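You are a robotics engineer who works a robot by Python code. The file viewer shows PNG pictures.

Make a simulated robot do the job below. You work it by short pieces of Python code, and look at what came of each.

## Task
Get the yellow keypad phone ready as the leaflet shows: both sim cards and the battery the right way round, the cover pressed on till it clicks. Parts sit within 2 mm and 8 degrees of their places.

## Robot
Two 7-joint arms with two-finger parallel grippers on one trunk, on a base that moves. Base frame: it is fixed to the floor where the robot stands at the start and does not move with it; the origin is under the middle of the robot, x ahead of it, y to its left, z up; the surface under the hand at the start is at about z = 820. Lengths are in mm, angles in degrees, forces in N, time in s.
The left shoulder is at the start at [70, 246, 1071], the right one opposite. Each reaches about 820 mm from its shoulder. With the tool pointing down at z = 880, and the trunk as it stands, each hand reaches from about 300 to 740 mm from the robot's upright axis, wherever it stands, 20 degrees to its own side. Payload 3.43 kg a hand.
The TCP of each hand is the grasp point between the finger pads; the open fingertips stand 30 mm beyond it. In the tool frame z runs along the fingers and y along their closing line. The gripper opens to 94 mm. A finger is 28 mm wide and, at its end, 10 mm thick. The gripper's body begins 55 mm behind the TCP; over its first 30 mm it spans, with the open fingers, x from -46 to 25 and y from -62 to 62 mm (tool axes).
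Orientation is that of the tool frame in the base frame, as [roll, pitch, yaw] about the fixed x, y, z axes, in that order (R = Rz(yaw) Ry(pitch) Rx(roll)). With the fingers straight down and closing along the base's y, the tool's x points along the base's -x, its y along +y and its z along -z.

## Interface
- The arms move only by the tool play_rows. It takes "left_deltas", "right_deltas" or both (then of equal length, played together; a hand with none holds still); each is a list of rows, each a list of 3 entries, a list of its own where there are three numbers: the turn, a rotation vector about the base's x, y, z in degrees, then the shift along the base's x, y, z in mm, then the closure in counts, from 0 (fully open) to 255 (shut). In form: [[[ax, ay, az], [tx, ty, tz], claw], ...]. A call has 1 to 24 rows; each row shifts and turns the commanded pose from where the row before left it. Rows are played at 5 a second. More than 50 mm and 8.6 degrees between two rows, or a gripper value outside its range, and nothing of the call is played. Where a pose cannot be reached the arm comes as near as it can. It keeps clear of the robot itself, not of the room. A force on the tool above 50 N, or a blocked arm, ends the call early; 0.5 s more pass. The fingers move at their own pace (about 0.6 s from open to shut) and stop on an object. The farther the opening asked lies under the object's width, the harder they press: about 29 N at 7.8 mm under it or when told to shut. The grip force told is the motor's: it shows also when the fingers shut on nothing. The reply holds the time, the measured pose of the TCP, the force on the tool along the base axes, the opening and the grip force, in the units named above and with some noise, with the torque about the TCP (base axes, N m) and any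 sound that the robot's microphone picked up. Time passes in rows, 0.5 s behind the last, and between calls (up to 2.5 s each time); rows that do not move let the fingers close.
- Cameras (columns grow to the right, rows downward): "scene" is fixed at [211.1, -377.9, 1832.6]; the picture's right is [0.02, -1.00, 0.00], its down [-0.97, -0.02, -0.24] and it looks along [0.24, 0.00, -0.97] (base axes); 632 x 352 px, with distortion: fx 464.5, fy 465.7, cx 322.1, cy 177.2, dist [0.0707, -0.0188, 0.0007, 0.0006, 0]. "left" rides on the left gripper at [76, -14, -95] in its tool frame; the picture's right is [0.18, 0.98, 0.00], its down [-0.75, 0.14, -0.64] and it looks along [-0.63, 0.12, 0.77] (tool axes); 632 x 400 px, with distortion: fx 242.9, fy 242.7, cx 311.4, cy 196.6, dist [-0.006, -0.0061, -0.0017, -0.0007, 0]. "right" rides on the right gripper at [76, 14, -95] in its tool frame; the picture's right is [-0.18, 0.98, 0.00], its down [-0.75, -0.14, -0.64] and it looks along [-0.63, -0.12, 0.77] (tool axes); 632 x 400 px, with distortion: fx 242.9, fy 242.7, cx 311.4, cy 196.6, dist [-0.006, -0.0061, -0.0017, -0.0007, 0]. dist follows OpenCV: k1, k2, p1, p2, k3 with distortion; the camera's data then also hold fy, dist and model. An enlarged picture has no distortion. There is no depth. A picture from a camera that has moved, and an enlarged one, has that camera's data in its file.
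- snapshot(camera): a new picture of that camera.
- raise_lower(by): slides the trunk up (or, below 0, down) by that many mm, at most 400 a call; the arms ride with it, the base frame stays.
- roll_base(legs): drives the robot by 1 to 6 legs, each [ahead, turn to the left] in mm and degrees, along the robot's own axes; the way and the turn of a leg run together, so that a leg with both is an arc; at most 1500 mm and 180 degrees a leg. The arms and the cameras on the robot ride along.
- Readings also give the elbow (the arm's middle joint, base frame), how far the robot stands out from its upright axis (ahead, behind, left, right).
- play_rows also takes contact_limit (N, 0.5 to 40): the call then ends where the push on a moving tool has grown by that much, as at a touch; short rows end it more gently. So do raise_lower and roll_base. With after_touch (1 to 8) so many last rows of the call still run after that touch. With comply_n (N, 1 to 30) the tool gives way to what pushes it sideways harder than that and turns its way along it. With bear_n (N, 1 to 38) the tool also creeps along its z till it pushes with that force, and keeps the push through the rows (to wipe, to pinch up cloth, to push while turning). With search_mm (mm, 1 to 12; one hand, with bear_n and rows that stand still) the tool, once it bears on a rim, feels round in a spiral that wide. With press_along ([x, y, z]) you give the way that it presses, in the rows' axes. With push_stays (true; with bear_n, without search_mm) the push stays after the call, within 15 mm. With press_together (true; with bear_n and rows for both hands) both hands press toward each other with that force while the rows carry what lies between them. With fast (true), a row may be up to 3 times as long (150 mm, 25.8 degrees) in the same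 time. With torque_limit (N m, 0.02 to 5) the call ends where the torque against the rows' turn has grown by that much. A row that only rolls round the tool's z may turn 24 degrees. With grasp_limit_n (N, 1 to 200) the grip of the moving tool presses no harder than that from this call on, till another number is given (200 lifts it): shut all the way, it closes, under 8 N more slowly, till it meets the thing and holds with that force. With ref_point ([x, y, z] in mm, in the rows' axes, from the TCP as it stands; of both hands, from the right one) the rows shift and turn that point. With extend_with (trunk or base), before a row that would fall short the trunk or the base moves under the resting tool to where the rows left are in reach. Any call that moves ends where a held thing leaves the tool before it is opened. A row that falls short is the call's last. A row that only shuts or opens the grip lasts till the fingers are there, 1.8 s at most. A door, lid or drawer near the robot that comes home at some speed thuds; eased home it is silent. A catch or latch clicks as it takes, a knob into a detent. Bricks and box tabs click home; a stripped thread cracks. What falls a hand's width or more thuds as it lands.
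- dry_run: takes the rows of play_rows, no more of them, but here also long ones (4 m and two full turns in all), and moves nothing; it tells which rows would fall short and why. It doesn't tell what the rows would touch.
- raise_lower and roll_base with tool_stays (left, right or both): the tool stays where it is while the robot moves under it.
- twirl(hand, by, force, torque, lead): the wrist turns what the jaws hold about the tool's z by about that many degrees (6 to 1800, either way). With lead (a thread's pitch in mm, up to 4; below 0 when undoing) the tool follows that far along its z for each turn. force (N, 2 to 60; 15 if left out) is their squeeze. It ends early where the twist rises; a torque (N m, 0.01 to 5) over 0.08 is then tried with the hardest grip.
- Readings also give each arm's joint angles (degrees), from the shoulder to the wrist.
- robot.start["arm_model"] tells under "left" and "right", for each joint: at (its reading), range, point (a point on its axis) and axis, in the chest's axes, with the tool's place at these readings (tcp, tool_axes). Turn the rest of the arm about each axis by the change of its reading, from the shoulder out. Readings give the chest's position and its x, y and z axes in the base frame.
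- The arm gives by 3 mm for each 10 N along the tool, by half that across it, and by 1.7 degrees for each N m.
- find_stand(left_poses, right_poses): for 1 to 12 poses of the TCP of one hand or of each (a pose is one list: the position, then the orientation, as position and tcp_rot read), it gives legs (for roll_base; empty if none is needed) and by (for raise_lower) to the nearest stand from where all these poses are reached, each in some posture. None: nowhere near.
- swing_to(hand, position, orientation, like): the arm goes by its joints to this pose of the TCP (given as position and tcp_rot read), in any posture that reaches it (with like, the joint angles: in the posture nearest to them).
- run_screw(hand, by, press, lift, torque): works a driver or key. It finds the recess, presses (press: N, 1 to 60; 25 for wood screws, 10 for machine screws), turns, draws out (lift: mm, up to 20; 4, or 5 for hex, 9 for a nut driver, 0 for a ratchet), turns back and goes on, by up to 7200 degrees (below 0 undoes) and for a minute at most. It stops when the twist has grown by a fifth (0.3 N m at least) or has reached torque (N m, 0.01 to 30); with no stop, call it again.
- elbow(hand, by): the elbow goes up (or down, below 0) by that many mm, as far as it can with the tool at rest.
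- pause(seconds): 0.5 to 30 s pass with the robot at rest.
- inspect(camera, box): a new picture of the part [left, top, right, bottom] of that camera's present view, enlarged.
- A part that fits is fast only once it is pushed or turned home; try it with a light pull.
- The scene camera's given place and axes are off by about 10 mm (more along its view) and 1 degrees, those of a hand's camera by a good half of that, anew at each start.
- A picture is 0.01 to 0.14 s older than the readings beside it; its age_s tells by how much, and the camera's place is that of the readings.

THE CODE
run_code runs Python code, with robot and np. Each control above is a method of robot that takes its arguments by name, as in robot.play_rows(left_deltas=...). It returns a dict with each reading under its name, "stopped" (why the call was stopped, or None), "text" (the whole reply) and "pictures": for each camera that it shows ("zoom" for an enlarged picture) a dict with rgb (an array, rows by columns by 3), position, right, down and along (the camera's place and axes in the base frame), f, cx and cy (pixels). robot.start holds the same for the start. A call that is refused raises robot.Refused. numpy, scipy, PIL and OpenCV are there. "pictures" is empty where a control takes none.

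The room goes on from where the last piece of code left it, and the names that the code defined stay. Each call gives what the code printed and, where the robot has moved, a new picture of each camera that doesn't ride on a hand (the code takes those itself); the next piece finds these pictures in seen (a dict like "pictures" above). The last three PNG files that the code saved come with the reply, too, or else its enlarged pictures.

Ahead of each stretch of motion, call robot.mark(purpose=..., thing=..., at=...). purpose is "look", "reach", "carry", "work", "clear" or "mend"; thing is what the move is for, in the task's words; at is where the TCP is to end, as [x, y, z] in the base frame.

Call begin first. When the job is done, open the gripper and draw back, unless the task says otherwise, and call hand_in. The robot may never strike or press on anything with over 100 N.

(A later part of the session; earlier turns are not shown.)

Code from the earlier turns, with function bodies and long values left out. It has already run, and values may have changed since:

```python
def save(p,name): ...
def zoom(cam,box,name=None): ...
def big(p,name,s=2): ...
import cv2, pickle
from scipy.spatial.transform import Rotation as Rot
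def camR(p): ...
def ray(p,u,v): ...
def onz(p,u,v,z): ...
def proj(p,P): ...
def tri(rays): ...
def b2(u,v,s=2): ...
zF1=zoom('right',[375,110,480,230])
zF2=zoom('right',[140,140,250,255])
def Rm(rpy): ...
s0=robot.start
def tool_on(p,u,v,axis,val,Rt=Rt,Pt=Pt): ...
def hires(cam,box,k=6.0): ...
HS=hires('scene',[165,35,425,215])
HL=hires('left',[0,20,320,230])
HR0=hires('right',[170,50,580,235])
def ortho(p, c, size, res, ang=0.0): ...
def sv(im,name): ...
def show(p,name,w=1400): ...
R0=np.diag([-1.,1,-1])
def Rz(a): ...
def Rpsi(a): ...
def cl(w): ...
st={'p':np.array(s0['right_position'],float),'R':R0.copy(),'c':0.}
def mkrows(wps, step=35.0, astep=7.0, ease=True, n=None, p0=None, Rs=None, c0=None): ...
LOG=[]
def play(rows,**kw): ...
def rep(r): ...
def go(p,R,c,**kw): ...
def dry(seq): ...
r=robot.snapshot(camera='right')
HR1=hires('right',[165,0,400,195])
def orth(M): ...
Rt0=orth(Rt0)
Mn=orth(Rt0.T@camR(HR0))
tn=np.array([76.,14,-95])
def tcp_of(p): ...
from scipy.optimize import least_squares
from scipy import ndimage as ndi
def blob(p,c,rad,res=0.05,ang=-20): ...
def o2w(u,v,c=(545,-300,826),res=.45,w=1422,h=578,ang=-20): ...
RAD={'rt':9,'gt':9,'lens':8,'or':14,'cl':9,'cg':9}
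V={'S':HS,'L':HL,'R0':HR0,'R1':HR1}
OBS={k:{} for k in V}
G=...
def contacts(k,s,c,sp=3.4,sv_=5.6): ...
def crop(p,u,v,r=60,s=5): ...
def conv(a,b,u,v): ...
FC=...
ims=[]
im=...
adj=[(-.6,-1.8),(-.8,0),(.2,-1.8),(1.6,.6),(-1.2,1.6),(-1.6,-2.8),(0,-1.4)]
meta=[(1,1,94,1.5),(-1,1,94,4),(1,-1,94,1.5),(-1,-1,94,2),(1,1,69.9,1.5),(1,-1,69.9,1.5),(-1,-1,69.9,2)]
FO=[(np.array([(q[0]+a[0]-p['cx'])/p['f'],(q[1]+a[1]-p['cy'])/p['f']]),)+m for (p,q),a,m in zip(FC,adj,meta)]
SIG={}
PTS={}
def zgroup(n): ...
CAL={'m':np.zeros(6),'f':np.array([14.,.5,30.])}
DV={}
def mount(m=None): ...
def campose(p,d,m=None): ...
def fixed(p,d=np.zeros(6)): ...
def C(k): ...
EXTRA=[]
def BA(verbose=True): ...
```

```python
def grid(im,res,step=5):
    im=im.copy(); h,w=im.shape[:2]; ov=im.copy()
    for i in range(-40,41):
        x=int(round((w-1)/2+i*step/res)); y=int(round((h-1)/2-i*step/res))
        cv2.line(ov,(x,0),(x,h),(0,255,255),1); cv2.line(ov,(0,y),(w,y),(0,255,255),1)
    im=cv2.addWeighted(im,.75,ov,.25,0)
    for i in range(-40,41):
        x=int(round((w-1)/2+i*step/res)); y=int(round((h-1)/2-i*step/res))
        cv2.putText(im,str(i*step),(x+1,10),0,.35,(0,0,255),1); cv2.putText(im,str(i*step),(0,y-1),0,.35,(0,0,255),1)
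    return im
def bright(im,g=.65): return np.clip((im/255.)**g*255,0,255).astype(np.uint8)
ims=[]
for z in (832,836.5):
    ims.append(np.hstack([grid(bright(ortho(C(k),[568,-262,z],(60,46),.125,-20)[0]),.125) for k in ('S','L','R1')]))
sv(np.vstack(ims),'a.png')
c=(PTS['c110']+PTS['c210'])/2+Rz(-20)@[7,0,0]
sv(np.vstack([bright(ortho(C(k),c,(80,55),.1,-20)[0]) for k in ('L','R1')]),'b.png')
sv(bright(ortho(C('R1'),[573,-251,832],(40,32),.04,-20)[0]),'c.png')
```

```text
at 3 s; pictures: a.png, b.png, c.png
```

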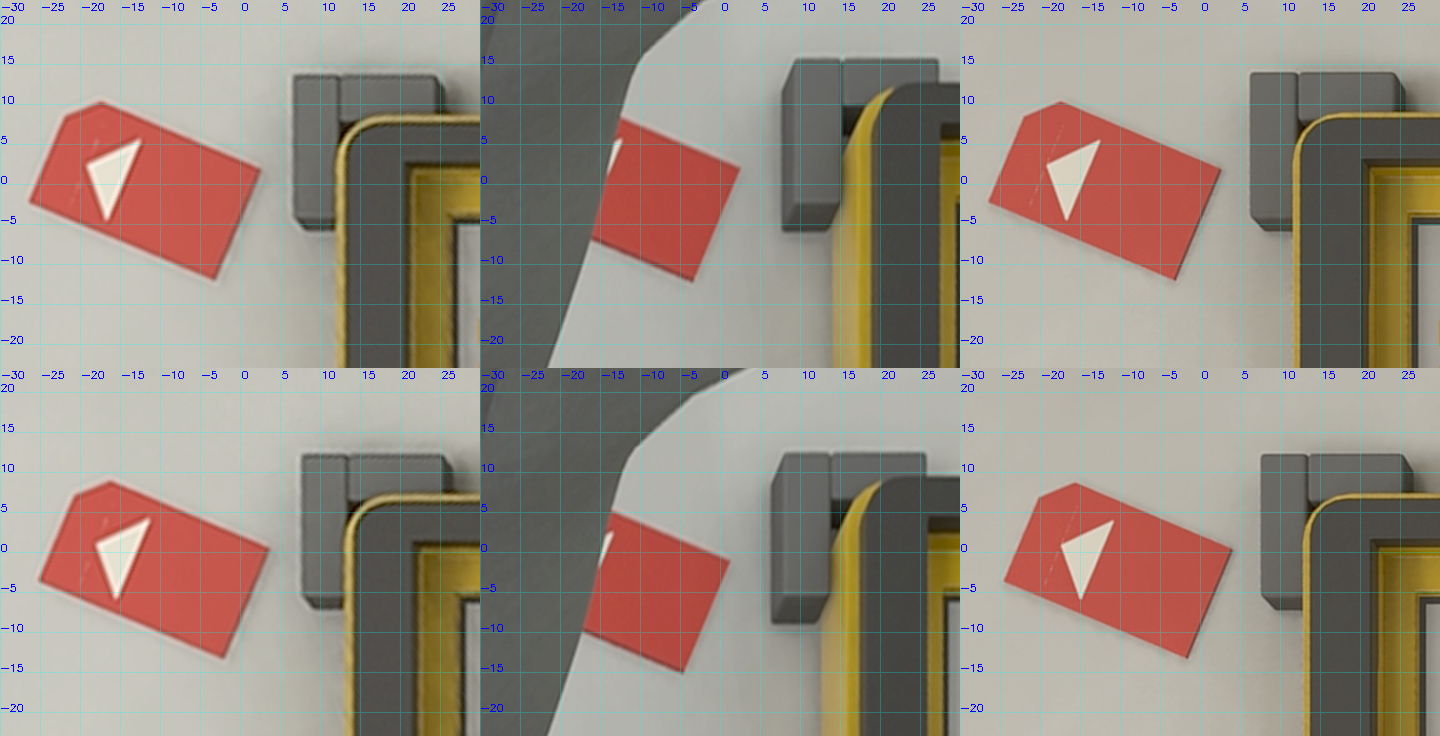

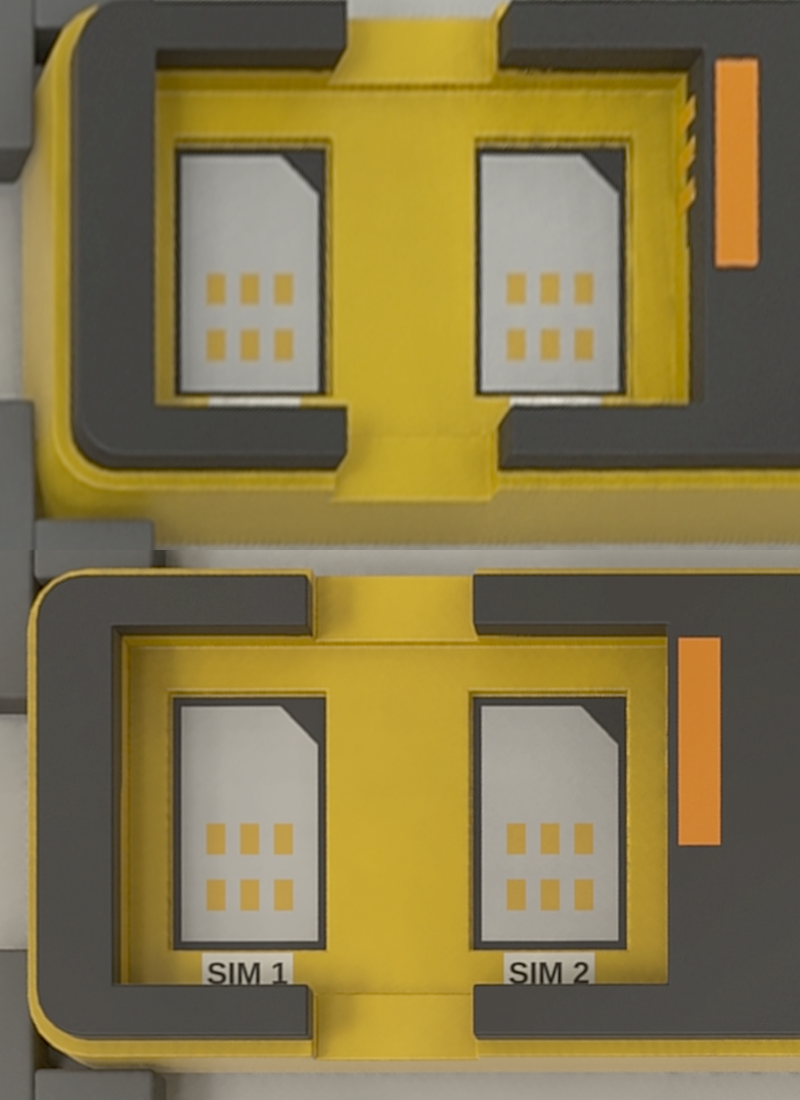

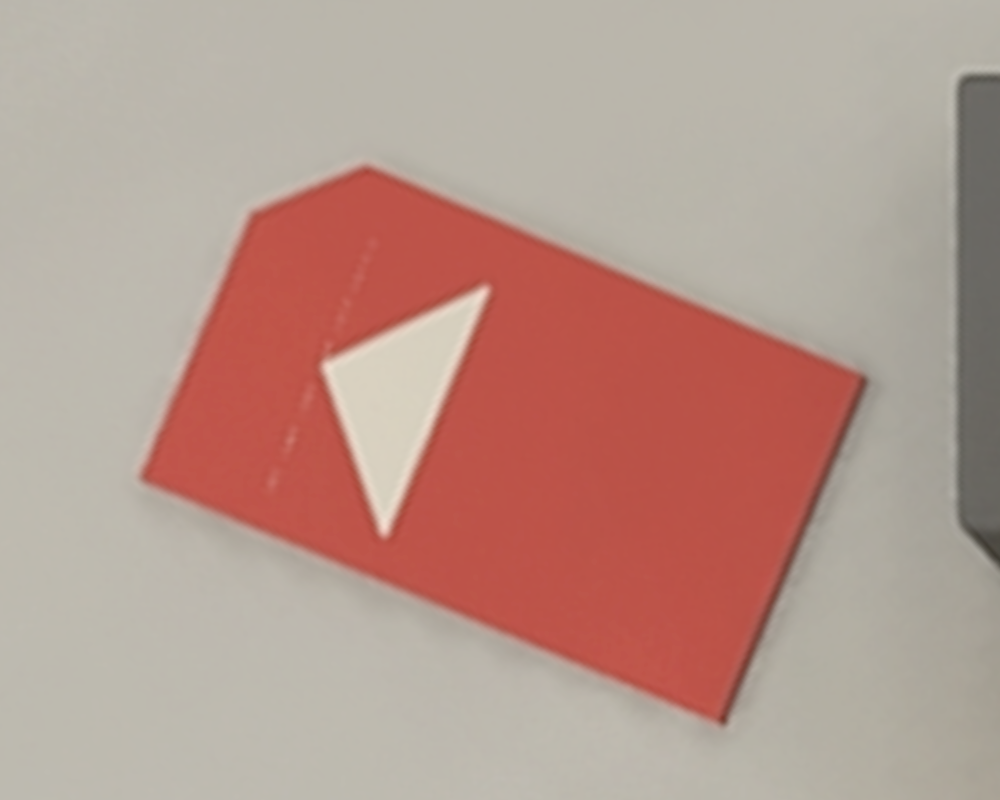

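```python
robot.mark(purpose='reach',thing='red sim card',at=[573.5,-249.1,861])
r=go([573.5,-249.1,877],Rpsi(47.2),cl(24))
p=robot.snapshot(camera='right')['pictures']['right']; big(p,'b.png')
HR2=hires('right',[95,0,520,200]); print(HR2['spread'],HR2['n']); P_,R_=tcp_of(HR2); print(P_,Rot.from_matrix(R_).as_euler('xyz',degrees=True))
print(show(HR2,'a.png'))
big(zoom('left',[120,80,225,160]),'c.png')
```

```text
stopped: None | t 4.9 cmd [ 573.5 -249.1  877. ] pos [572.9, -248.8, 876.3] rot [180.0, -0.2, -132.8] F [-0.9, -0.3, -0.2] T [0.01, -0.02, 0.01] w 23.8 g 0.0 {"right joints allow a turn about the tool's z of": [70.0, -190.0]}
[0. 0. 0.] 20
[ 572.12 -249.05  874.96] [-179.89   -0.2  -132.93]
0.5355776587605203
at 5 s; pictures: scene, b.png, a.png, c.png
```

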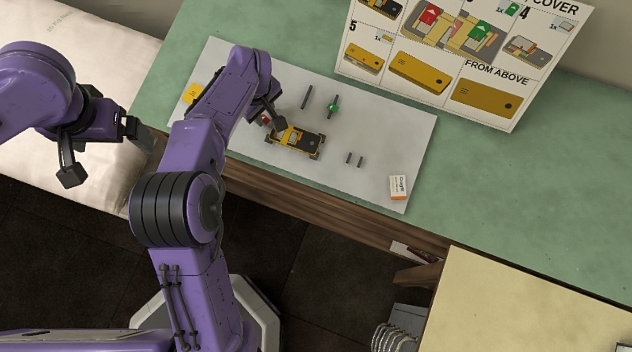

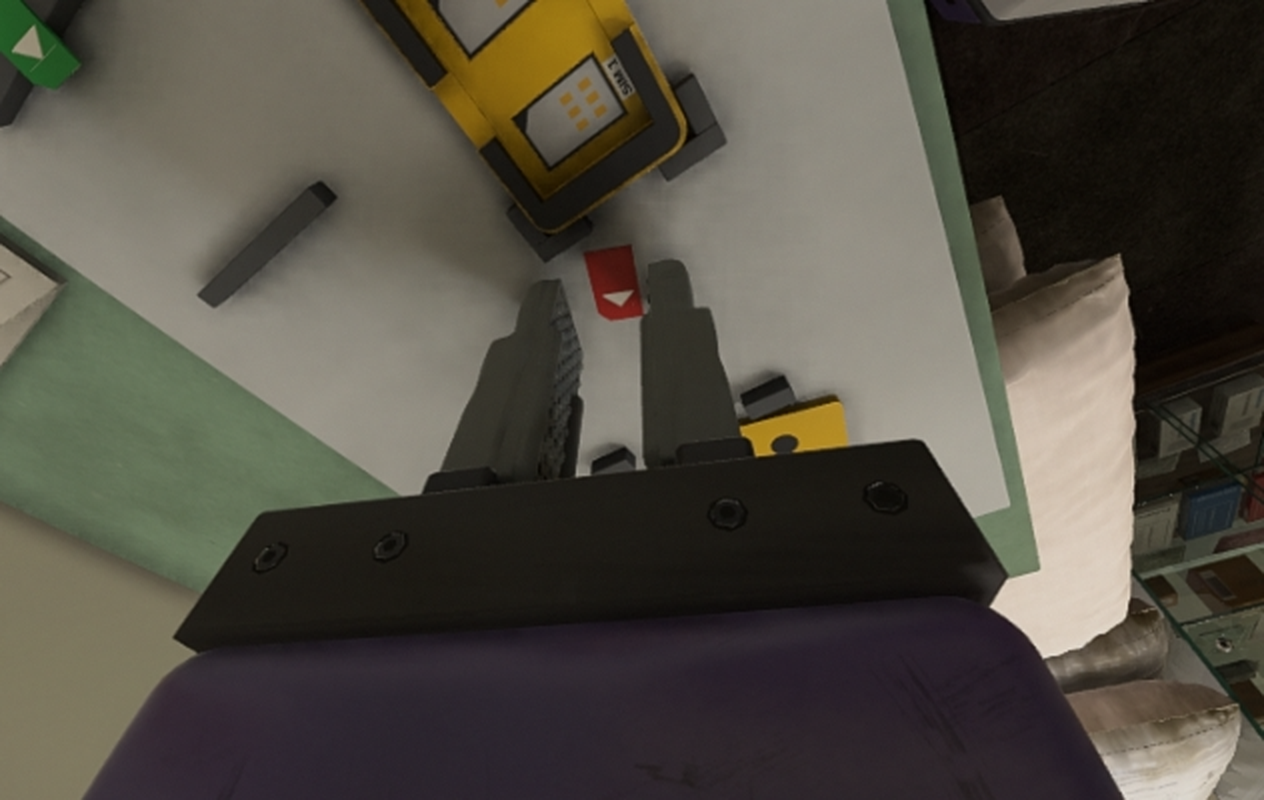

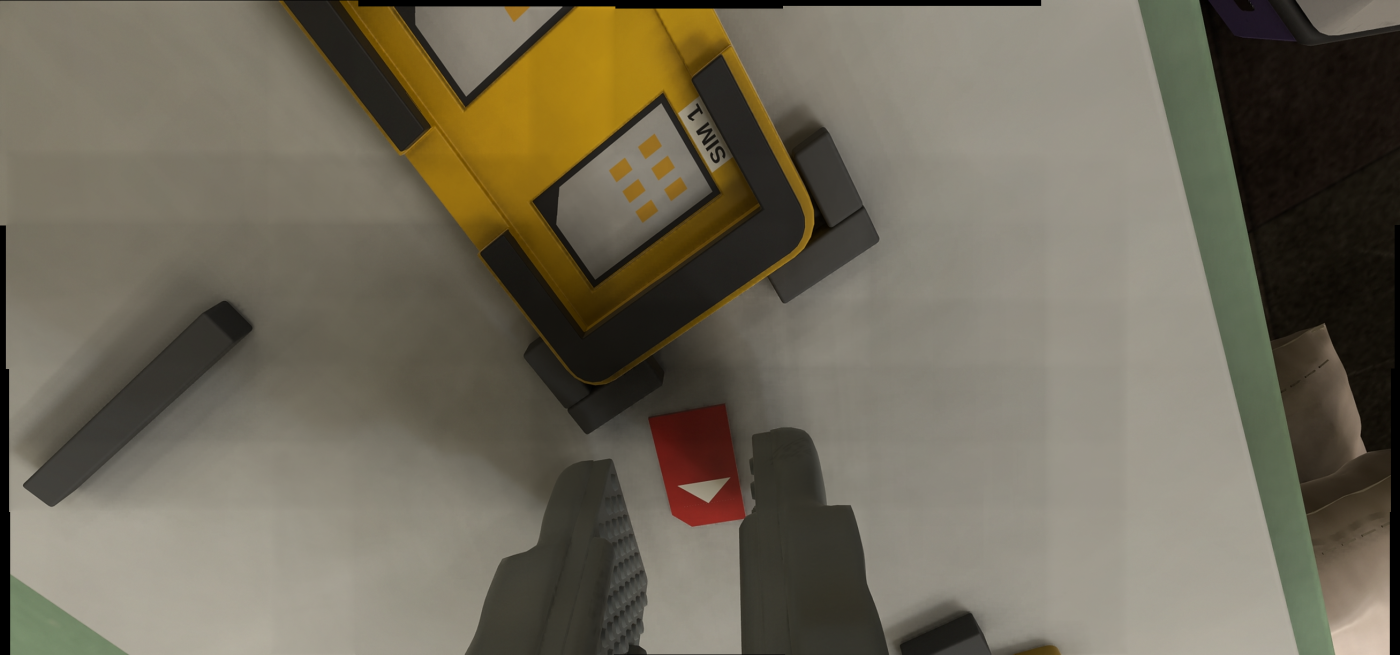

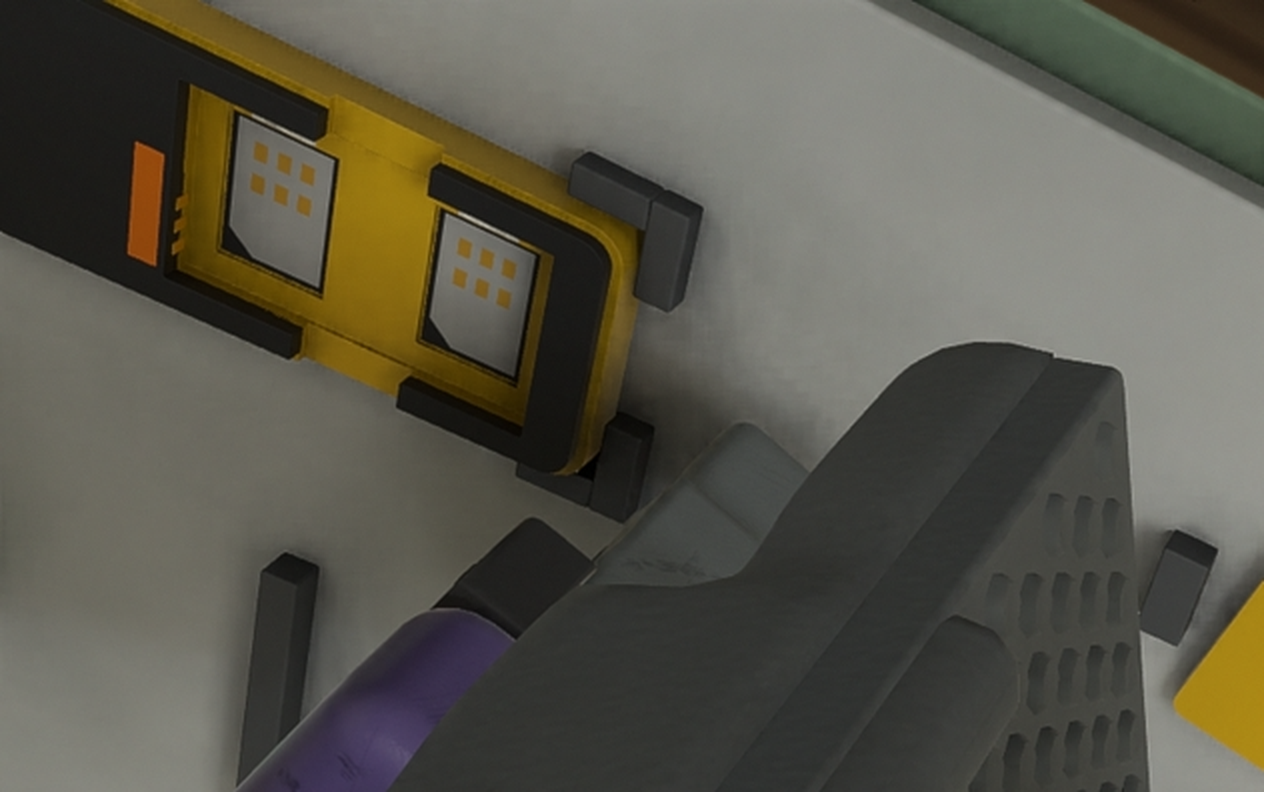

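```python
def addview(k,p,names,first=None):
    V[k]=p; OBS[k]={}
    q=C(k); off=np.zeros(3)
    if first:
        b=blob(q,PTS[first],RAD[first]); off=b[2]-PTS[first]; print('off',off)
    for n in names:
        b=blob(q,PTS[n]+off,RAD.get(n,3.2))
        if b and np.linalg.norm(b[2]-PTS[n]-off)<2.5: OBS[k][n]=b[0]; print(n,round(b[1],1),(b[2]-PTS[n])[:2],end=' | ')
        else: print(n,'miss',end=' | ')
    print()
C1=[f'c1{i}{j}' for i in range(3) for j in range(2)]; C2=[f'c2{i}{j}' for i in range(3) for j in range(2)]
addview('R2',HR2,['rt']+C1,'rt')
e=hires('right',[0,0,100,60]); b=blob(fixed(e),PTS['gt'],9); print(b); OBS['R2']['gt']=np.array(conv(e,HR2,*b[0]))
sc=.53558
FC2=[(HR2,(752/sc,434/sc)),(HR2,(612/sc,458/sc)),(HR2,(648/sc,583/sc))]
ims=[]
for p,(u,v) in FC2:
    im=crop(p,u,v,35,5); cv2.drawMarker(im,(177,177),(255,0,0),cv2.MARKER_CROSS,12,1); ims.append(im)
sv(np.hstack(ims),'a.png')
BA()
```

```text
off [-1.65  0.34  0.  ]
rt 27.0 [-1.65  0.34] | c100 5.6 [-1.39  0.7 ] | c101 5.7 [-1.45  0.72] | c110 5.7 [-1.39  0.76] | c111 5.8 [-1.43  0.78] | c120 5.7 [-1.38  0.79] | c121 5.8 [-1.43  0.8 ] | 
(array([116.77, 153.81]), np.float64(27.4875), array([ 598.55, -398.84,  840.52]))
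mount [-2.7   4.51 -4.26  0.83  0.39 -0.07] sd [0.68 0.47 1.1  0.14 0.14 0.1 ] finger [13.75  0.76 30.  ] [0.15 0.35 0.3 ]
{'m': 0.84, 'f': 0.3, 'oS': 0.15, 'dS': 0.48, 'oL': 0.17, 'dL': 0.71, 'oR0': 0.14, 'dR0': 0.46, 'oR1': 0.25, 'dR1': 0.68, 'oR2': 0.22, 'dR2': 0.61, 'fing': 0.71, 'z': 0.05}
S [-7.42 -6.48 -8.37 -0.16  0.48  0.07]
L [ 5.48  1.18 -4.74  0.   -0.11 -0.54]
R0 [-0.05 -0.49 -0.18 -0.07  0.04 -0.02]
R1 [-0.55  0.78 -0.25 -0.02 -0.03 -0.  ]
R2 [ 0.56 -0.22  0.52  0.05  0.05  0.03]
b1 [ 445.58 -563.75  835.78] [2.65 2.04 8.25]
b2 [ 392.88 -564.75  841.96] [ 2.43  2.7  10.85]
c110 [ 531.3  -285.9   836.35] [0.81 0.55 1.47]
c210 [ 521.08 -314.18  836.35] [0.8  0.52 1.47]
cg [627.48 -86.5  835.27] [1.06 1.08 1.51]
cl [ 585.32 -154.61  835.28] [0.94 0.86 1.5 ]
gt [ 600.2  -400.22  839.51] [0.97 0.53 1.53]
lens [ 512.5  -359.01  843.77] [0.8  0.49 1.47]
m1 [551.11 -32.34 829.73] [1.1  1.34 1.8 ]
m2 [ 360.49 -559.66  829.73] [0.97 0.91 1.8 ]
or [ 528.39 -332.8   843.76] [0.82 0.5  1.47]
rt [ 573.83 -246.76  831.46] [0.91 0.67 1.55]
at 5 s; pictures: a.png
```

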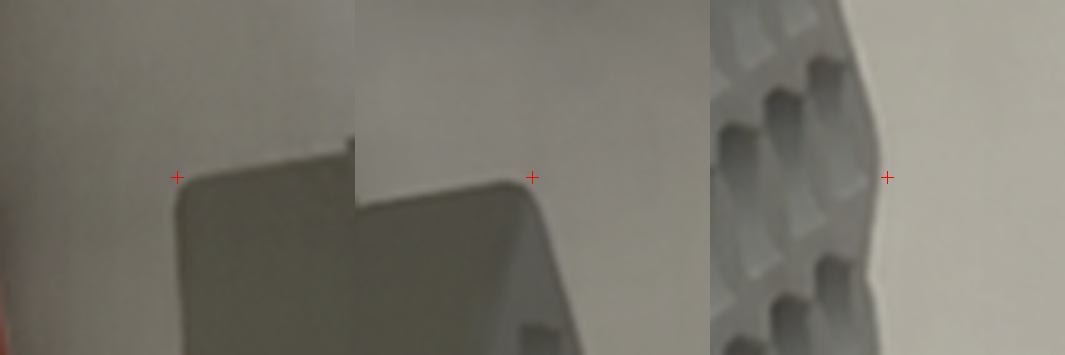

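```python
for (p,q),a,m in zip(FC2,[(-.8,.8),(-.8,-.2),(-1,-4.4)],[(1,1,23.9,1),(1,-1,23.9,1),(-1,-1,23.9,2.5)]):
    FO.append((np.array([(q[0]+a[0]-p['cx'])/p['f'],(q[1]+a[1]-p['cy'])/p['f']]),)+m)
READ={'R0':s0,'R1':LOG[0][1],'R2':LOG[1][1]}
def x_read(m,f,D,X):
    e=[]
    for k,r in READ.items():
        P,R=tcp_of(V[k]); P=P+D[k][:3]; R=Rot.from_rotvec(D[k][3:],degrees=True).as_matrix()@R
        e+=list((P-r['right_position'])/.7)+list(Rot.from_matrix(R@Rm(r['right_tcp_rot']).T).as_rotvec(degrees=True)/.15)
    return np.array(e)
EXTRA[:]=[x_read,lambda m,f,D,X:(np.mean([np.linalg.norm(X[a]-X[b]) for a,b in zip(C1,C2)])-30)/.1]
BA()
def edgepts(p,A,B,w=.6,n=14,trim=.12,chan=None,sign=0):
    # edge points near 3D segment AB (searched in the horizontal plane); sign: +1 if value rises to the right of A->B
    A,B=np.array(A,float),np.array(B,float); d=(B-A)/np.linalg.norm(B-A); nr=np.cross(d,[0,0,1.]); nr/=np.linalg.norm(nr)
    s=np.arange(-w-.15,w+.151,.02); out=[]; L=np.linalg.norm(B-A)*(1-2*trim)/n
    for t in np.linspace(trim,1-trim,n):
        c=A+t*(B-A); P=c+s[:,None,None]*nr+np.linspace(-L/2,L/2,7)[None,:,None]*d
        uv=proj(p,P.reshape(-1,3)).reshape(len(s),7,2).astype(np.float32)
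        if uv.min()<3 or uv[...,0].max()>p['rgb'].shape[1]-3 or uv[...,1].max()>p['rgb'].shape[0]-3: continue
        v=cv2.remap(p['rgb'],uv[...,0],uv[...,1],cv2.INTER_CUBIC).astype(float).mean(1)
        v=v.mean(1) if chan is None else chan(v)
        g=ndi.gaussian_filter1d(v,3,order=1,mode='nearest'); g=np.abs(g) if sign==0 else g*sign
        i=8+np.argmax(g[8:-8]); 
        if g[i]<.25: continue
        lo=hi=i
        while lo>0 and g[lo]>.5*g[i]: lo-=1
        while hi<len(g)-1 and g[hi]>.5*g[i]: hi+=1
        ww=(g[lo:hi+1]-.5*g[i]).clip(0); so=(s[lo:hi+1]*ww).sum()/ww.sum()
        out.append(np.r_[proj(p,c+so*nr)[0],so])
    return np.array(out).reshape(-1,3)
def T6(x): return np.array(x[:3]),Rz(x[3])@Rot.from_euler('xy',x[4:6],degrees=True).as_matrix()
def fitmodel(views,segs,x0,free=(0,1,3),ws=(1.2,.5,.35),verbose=True,use=None):
    x=np.array(x0,float); free=list(free)
    for w in ws:
        t,R=T6(x); data=[]
        for vi,p in enumerate(views):
            for si,(A,B,kw) in enumerate(segs(x)):
                if use and si not in use[vi]: continue
                e=edgepts(p,t+R@A,t+R@B,w,**kw)
                if len(e)>2: data.append((vi,si,e[:,:2]))
        def res(y,det=False):
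            z=x.copy(); z[free]=y; t,R=T6(z); S=segs(z); o=[]
            for vi,si,uv in data:
                a,b=proj(views[vi],np.array([t+R@S[si][0],t+R@S[si][1]])); d=(b-a)/np.linalg.norm(b-a); o.append((uv-a)@[-d[1],d[0]])
            return o if det else np.concatenate(o)
        s=least_squares(res,x[free],loss='cauchy',f_scale=.8 if w<1 else 2); x[free]=s.x
    if verbose: print('fit',x,[(vi,si,round(float(np.median(r)),2),round(float(np.std(r)),2)) for (vi,si,_),r in zip(data,res(s.x,True))])
    return x
redc=lambda v:200*(v[:,0]-v[:,1])/(v[:,0]+v[:,1]+5)
def cardsegs(x):
    # x towards cut end, y left; top face z=0 ; counter-clockwise so right of A->B is outside
    k={}
    return [((-12.5,-7.5,0),(9,-7.5,0),k),((9,-7.5,0),(12.5,-4,0),dict(n=4,trim=.25)),((12.5,-4,0),(12.5,7.5,0),dict(n=8)),((12.5,7.5,0),(-12.5,7.5,0),k),((-12.5,7.5,-x[6]),(-12.5,-7.5,-x[6]),dict(n=10))]
xr=fitmodel([C('R2'),C('R1'),C('S')],cardsegs,[571.4,-250.3,831.4,47.2,0,0,.8],free=(0,1,2,3,6))
def tcpC(k):
    P,R=tcp_of(V[k]); return P+DV[k][:3],Rot.from_rotvec(DV[k][3:],degrees=True).as_matrix()@R
P_,R_=tcpC('R2'); print(P_,Rot.from_matrix(R_@R0.T).as_euler('xyz',degrees=True))
c=np.r_[xr[:2],831.3]; ims=[]
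for z in (831.3,835.5):
    im=grid(bright(ortho(C('R2'),np.r_[xr[:2],z],(56,50),.08,xr[3])[0],.5),.08)
    for sgn in (1,-1):
        pts=np.array([[sgn*12,2.3+14],[sgn*22.7,2.3+14],[sgn*22.7,2.3-14],[sgn*12,2.3-14]]); cv2.polylines(im,[np.int32(np.c_[349.5+pts[:,0]/.08,312-pts[:,1]/.08])],True,(255,0,255),1)
    ims.append(im)
sv(np.hstack(ims),'a.png')
```

```text
mount [-2.61  4.7  -4.37  0.88  0.39 -0.05] sd [0.37 0.3  0.51 0.11 0.12 0.08] finger [13.75  0.81 30.  ] [0.1  0.09 0.3 ]
{'m': 0.87, 'f': 0.33, 'oS': 0.15, 'dS': 0.49, 'oL': 0.16, 'dL': 0.7, 'oR0': 0.14, 'dR0': 0.27, 'oR1': 0.25, 'dR1': 0.82, 'oR2': 0.22, 'dR2': 0.89, 'fing': 0.6, 'z': 0.05, 'x0': 0.5, 'x1': 0.36}
S [-7.94 -6.21 -9.32 -0.16  0.43  0.08]
L [ 5.29  1.11 -4.67  0.   -0.16 -0.53]
R0 [-0.05 -0.07 -0.33 -0.03 -0.02  0.01]
R1 [-0.51  1.06  0.05  0.01 -0.04  0.03]
R2 [0.63 0.03 1.   0.07 0.06 0.07]
b1 [ 445.73 -563.17  836.35] [2.55 1.98 8.1 ]
b2 [ 393.11 -564.21  842.34] [ 2.32  2.64 10.68]
c110 [ 531.26 -285.68  837.13] [0.46 0.38 0.76]
c210 [ 521.05 -313.93  837.13] [0.46 0.37 0.76]
cg [627.3  -86.54 836.09] [0.7  0.7  0.84]
cl [ 585.19 -154.57  836.1 ] [0.59 0.56 0.84]
gt [ 600.07 -399.83  840.37] [0.57 0.39 0.79]
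lens [ 512.48 -358.7   844.53] [0.46 0.36 0.76]
m1 [551.04 -32.46 830.46] [0.84 0.99 1.3 ]
m2 [ 360.71 -559.04  830.46] [0.72 0.77 1.3 ]
or [ 528.35 -332.52  844.53] [0.46 0.36 0.76]
rt [ 573.72 -246.6   832.28] [0.56 0.46 0.88]
fit [ 571.05 -250.07  832.57   47.24    0.      0.      0.96] [(0, 0, 0.2, 0.1), (0, 1, -0.06, 0.02), (0, 2, -0.11, 0.07), (0, 3, -0.08, 0.13), (0, 4, 0.09, 0.14), (1, 0, 0.07, 0.05), (1, 1, 0.07, 0.03), (1, 2, 0.06, 0.03), (1, 3, 0.47, 0.04), (1, 4, -0.13, 0.03), (2, 0, 0.11, 0.04), (2, 1, 0.2, 0.03), (2, 2, 0.21, 0.02), (2, 3, 0.39, 0.03), (2, 4, 0.07, 0.04)]
[ 572.75 -249.02  875.96] [-0.02  0.19 47.14]
at 5 s; pictures: a.png
```

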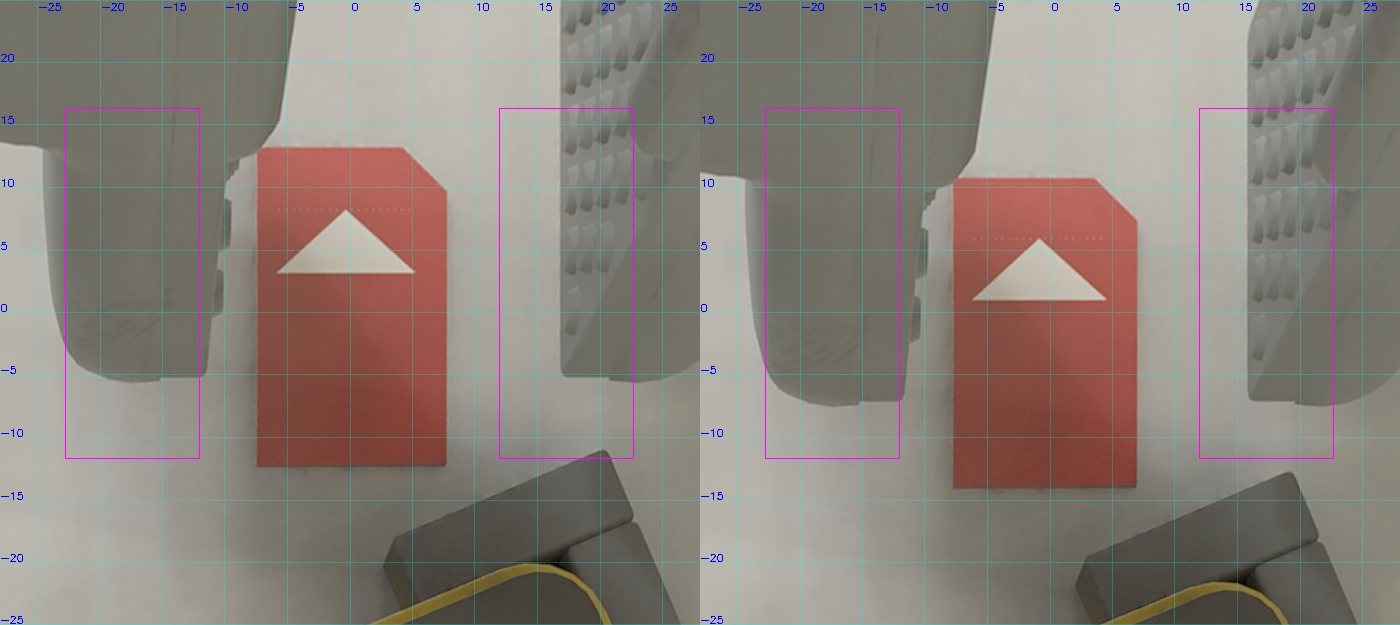

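```python
Z=[0.,0.,0.]
c=cl(24)
rows=[[Z,[-.1,.4,-4],c],[Z,[0,.25,-4],c],[Z,[0,0,-3],c],[Z,[0,0,-1.5],c]]+[[Z,[0,0,-.5],c]]*9
r=play(rows,contact_limit=2.0); print(r['text'].split('\n')[0:2])
def near(k,names,first=None,box=(215,15,375,185),r=None):
    p=hires('right',box); V[k]=p; addview(k,p,names,first); 
    if r is not None: READ[k]=r
    return p
HR3=near('R3',['rt']+C1,'rt',r=r); BA(); P_,R_=tcpC('R3'); print(P_,Rot.from_matrix(R_@R0.T).as_euler('xyz',degrees=True)); show(bright(HR3['rgb']),'a.png')
```

```text
stopped: None | t 7.7 cmd [ 573.4  -248.45  860.  ] pos [573.8, -247.7, 860.5] rot [180.0, -0.1, -132.8] F [0.4, 0.3, 2.0] T [0.07, -0.04, 0.0] w 23.8 g 0.2 {"right joints allow a turn about the tool's z of": [70.0, -190.0]}
['time_s: 7.7', 'left_position: [419.9, -53.7, 1137.7]']
off [ 1.01 -0.15 -0.  ]
rt 26.1 [ 1.01 -0.14] | c100 5.9 [0.88 0.07] | c101 5.8 [0.84 0.08] | c110 5.9 [0.89 0.11] | c111 5.8 [0.85 0.12] | c120 5.9 [0.89 0.11] | c121 5.9 [0.85 0.13] | 
mount [-2.66  4.68 -4.38  0.87  0.41 -0.05] sd [0.35 0.28 0.5  0.1  0.11 0.08] finger [13.75  0.81 30.  ] [0.1  0.09 0.3 ]
{'m': 0.87, 'f': 0.33, 'oS': 0.17, 'dS': 0.49, 'oL': 0.17, 'dL': 0.73, 'oR0': 0.16, 'dR0': 0.28, 'oR1': 0.32, 'dR1': 0.81, 'oR2': 0.29, 'dR2': 0.82, 'oR3': 0.45, 'dR3': 0.88, 'fing': 0.6, 'z': 0.05, 'x0': 0.58, 'x1': 0.64}
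S [-8.08 -6.06 -8.83 -0.15  0.43  0.04]
L [ 5.51  1.49 -4.7   0.   -0.16 -0.57]
R0 [-0.08 -0.1  -0.32 -0.03 -0.03 -0.02]
R1 [-0.36  1.09 -0.1   0.02 -0.06 -0.01]
R2 [0.84 0.07 0.74 0.08 0.03 0.03]
R3 [-0.83  0.1  -0.02 -0.01  0.06  0.19]
b1 [ 445.69 -563.27  836.05] [2.54 1.97 8.11]
b2 [ 393.03 -564.26  842.1 ] [ 2.31  2.64 10.7 ]
c110 [ 531.49 -285.6   836.74] [0.39 0.31 0.68]
c210 [ 521.26 -313.87  836.73] [0.39 0.3  0.68]
cg [627.73 -86.34 835.7 ] [0.61 0.6  0.77]
cl [ 585.54 -154.4   835.71] [0.51 0.47 0.76]
gt [ 600.29 -399.9   839.97] [0.49 0.33 0.73]
lens [ 512.65 -358.67  844.14] [0.39 0.3  0.69]
m1 [551.43 -32.16 830.1 ] [0.78 0.91 1.25]
m2 [ 360.62 -559.1   830.1 ] [0.69 0.73 1.25]
or [ 528.55 -332.48  844.14] [0.39 0.29 0.69]
rt [ 574.01 -246.53  831.92] [0.48 0.38 0.8 ]
[ 574.11 -247.94  861.41] [-0.    0.18 47.22]
at 8 s; pictures: scene, a.png
```

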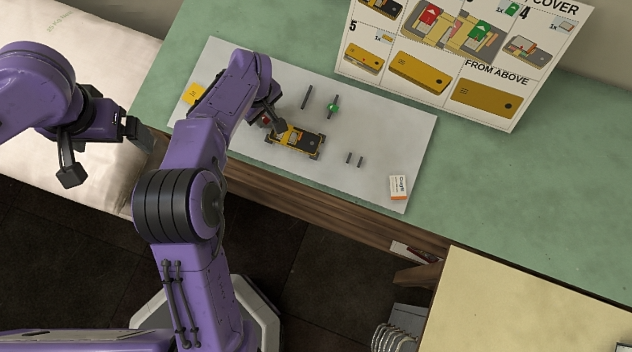

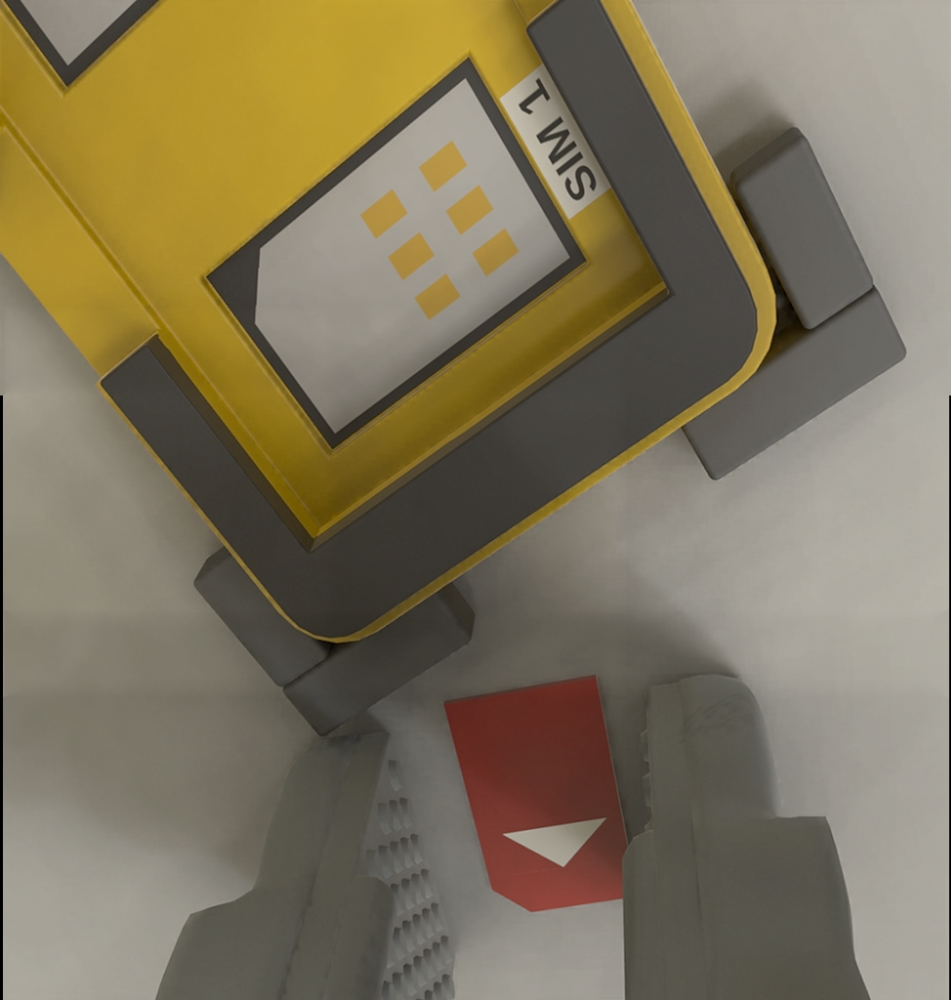

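```python
r=play([[Z,Z,255]],grasp_limit_n=4)
p=hires('right',(260,105,360,175)); big(dict(rgb=bright(p['rgb'])),'a.png')
```

```text
stopped: None | t 8.7 cmd [ 573.4  -248.45  860.  ] pos [573.7, -248.9, 861.5] rot [-179.9, -0.1, -133.1] F [0.3, 0.6, 3.5] T [-0.01, 0.04, -0.01] w 15.1 g 2.8 {'left_mean force': [-0.12, -0.17, 0.26], 'right_mean force': [0.18, -0.14, 2.67], "right joints allow a turn about the tool's z of": [70.0, -190.0]}
at 9 s; pictures: scene, a.png
```

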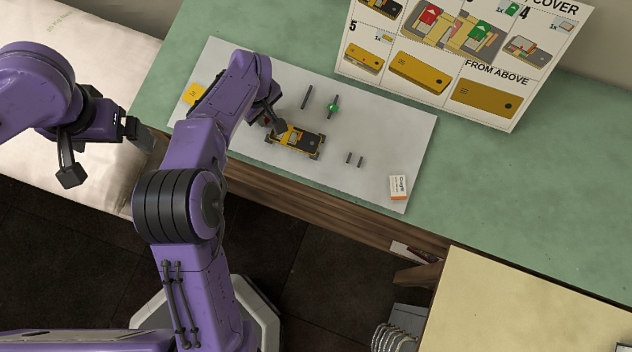

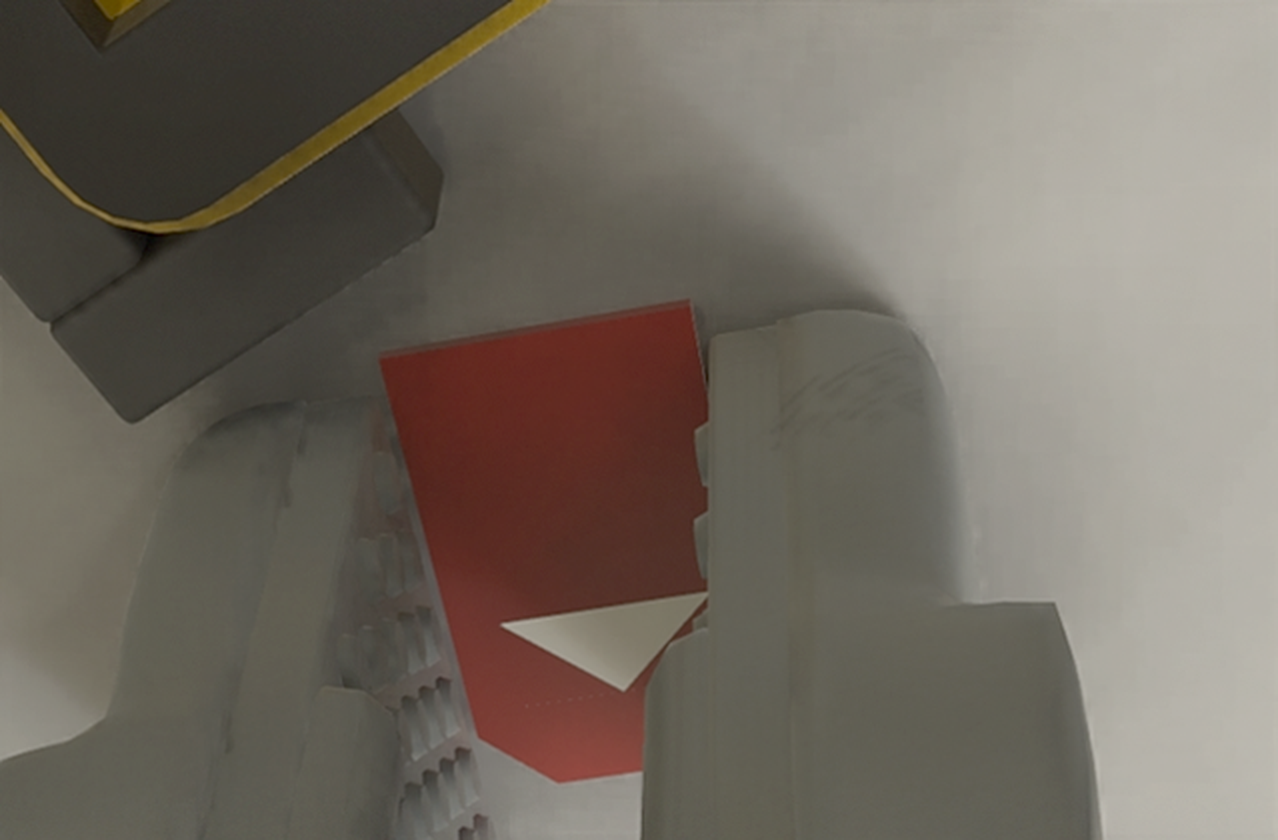

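```python
HG=p
def rect(x0,x1,y0,y1,z,k={}):
    P=[(x0,y0,z),(x1,y0,z),(x1,y1,z),(x0,y1,z)]; return [(P[i],P[(i+1)%4],k) for i in range(4)]
def decal(x):
    a,b,s=x[6],x[7],x[8]; o=[]; k=dict(sign=-1,n=8)
    for y in (s,-s):
        o+=[((-a,y-b,0),(a-4,y-b,0),k),((a,y-b+4,0),(a,y+b,0),k),((a,y+b,0),(-a,y+b,0),k),((-a,y+b,0),(-a,y-b,0),k)]
    return o
c0=np.mean([PTS[n] for n in C1+C2],0)+Rz(-20)@[4.3,0,0]
xp=fitmodel([C('R1'),C('S'),C('L'),C('R2'),C('R3')],decal,list(c0)+[-20,0,0,11.8,6.8,15],free=(0,1,3,6,7,8),ws=(.5,.35,.3),use=[range(8)]*3+[range(4)]*2)
tp,Rp=T6(xp)
for n in C1+C2+['lens','or']: print(n,Rp.T@(PTS[n]-tp))
ims=[grid(bright(ortho(C(k),tp+Rp@[0,15,.85],(24,32),.05,xp[3])[0]),.05,4) for k in ('R1','R3','L')]
sv(np.hstack(ims),'a.png')
robot.mark(purpose='carry',thing='red sim card',at=(tp+Rp@[3.3,15,38]).tolist())
r=go(st['p']+[0,0,22],st['R'],255,n=4)
p=hires('right',(260,105,360,175)); big(dict(rgb=bright(p['rgb'])),'b.png'); HC1=p
```

```text
fit [ 533.09 -302.16  836.73  -19.86    0.      0.     11.73    6.82   15.03] [(0, 0, 0.02, 0.03), (0, 1, 0.11, 0.06), (0, 2, 0.07, 0.05), (0, 3, -0.04, 0.03), (0, 4, 0.06, 0.04), (0, 5, -0.01, 0.02), (0, 6, 0.05, 0.05), (0, 7, 0.1, 0.05), (1, 0, 0.11, 0.01), (1, 1, 0.24, 0.01), (1, 2, 0.01, 0.02), (1, 3, 0.07, 0.01), (1, 4, 0.09, 0.01), (1, 5, 0.13, 0.03), (1, 6, -0.02, 0.01), (1, 7, 0.14, 0.02), (2, 0, 0.14, 0.02), (2, 1, 0.21, 0.02), (2, 2, 0.02, 0.04), (2, 3, -0.02, 0.02), (2, 4, 0.11, 0.05), (2, 5, 0.2, 0.02), (2, 6, 0.13, 0.02), (2, 7, 0.03, 0.05), (3, 0, -0.06, 0.08), (3, 1, 0.04, 0.05), (3, 2, -0.13, 0.04), (3, 3, -0.03, 0.04), (4, 0, -0.14, 0.11), (4, 1, -0.29, 0.09), (4, 2, 0.01, 0.13), (4, 3, -0.03, 0.06)]
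c100 [-7.12 18.41  0.  ]
c101 [-1.52 18.42  0.  ]
c110 [-7.12 15.03  0.  ]
c111 [-1.52 15.04  0.  ]
c120 [-7.11 11.65 -0.  ]
c121 [-1.53 11.65  0.  ]
c200 [ -7.13 -11.65  -0.  ]
c201 [ -1.53 -11.65  -0.  ]
c210 [ -7.15 -15.03  -0.  ]
c211 [ -1.53 -15.03  -0.  ]
c220 [ -7.16 -18.42  -0.  ]
c221 [ -1.54 -18.41   0.  ]
lens [ -0.02 -60.1    7.41]
or [  6.03 -30.06   7.41]
stopped: None | t 9.9 cmd [ 573.4  -248.45  882.  ] pos [573.4, -249.2, 881.1] rot [-179.8, -0.1, -133.1] F [-0.3, 0.2, 0.6] T [-0.01, -0.01, 0.0] w 15.1 g 3.0 {"right joints allow a turn about the tool's z of": [70.0, -190.0]}
at 10 s; pictures: scene, a.png, b.png
```

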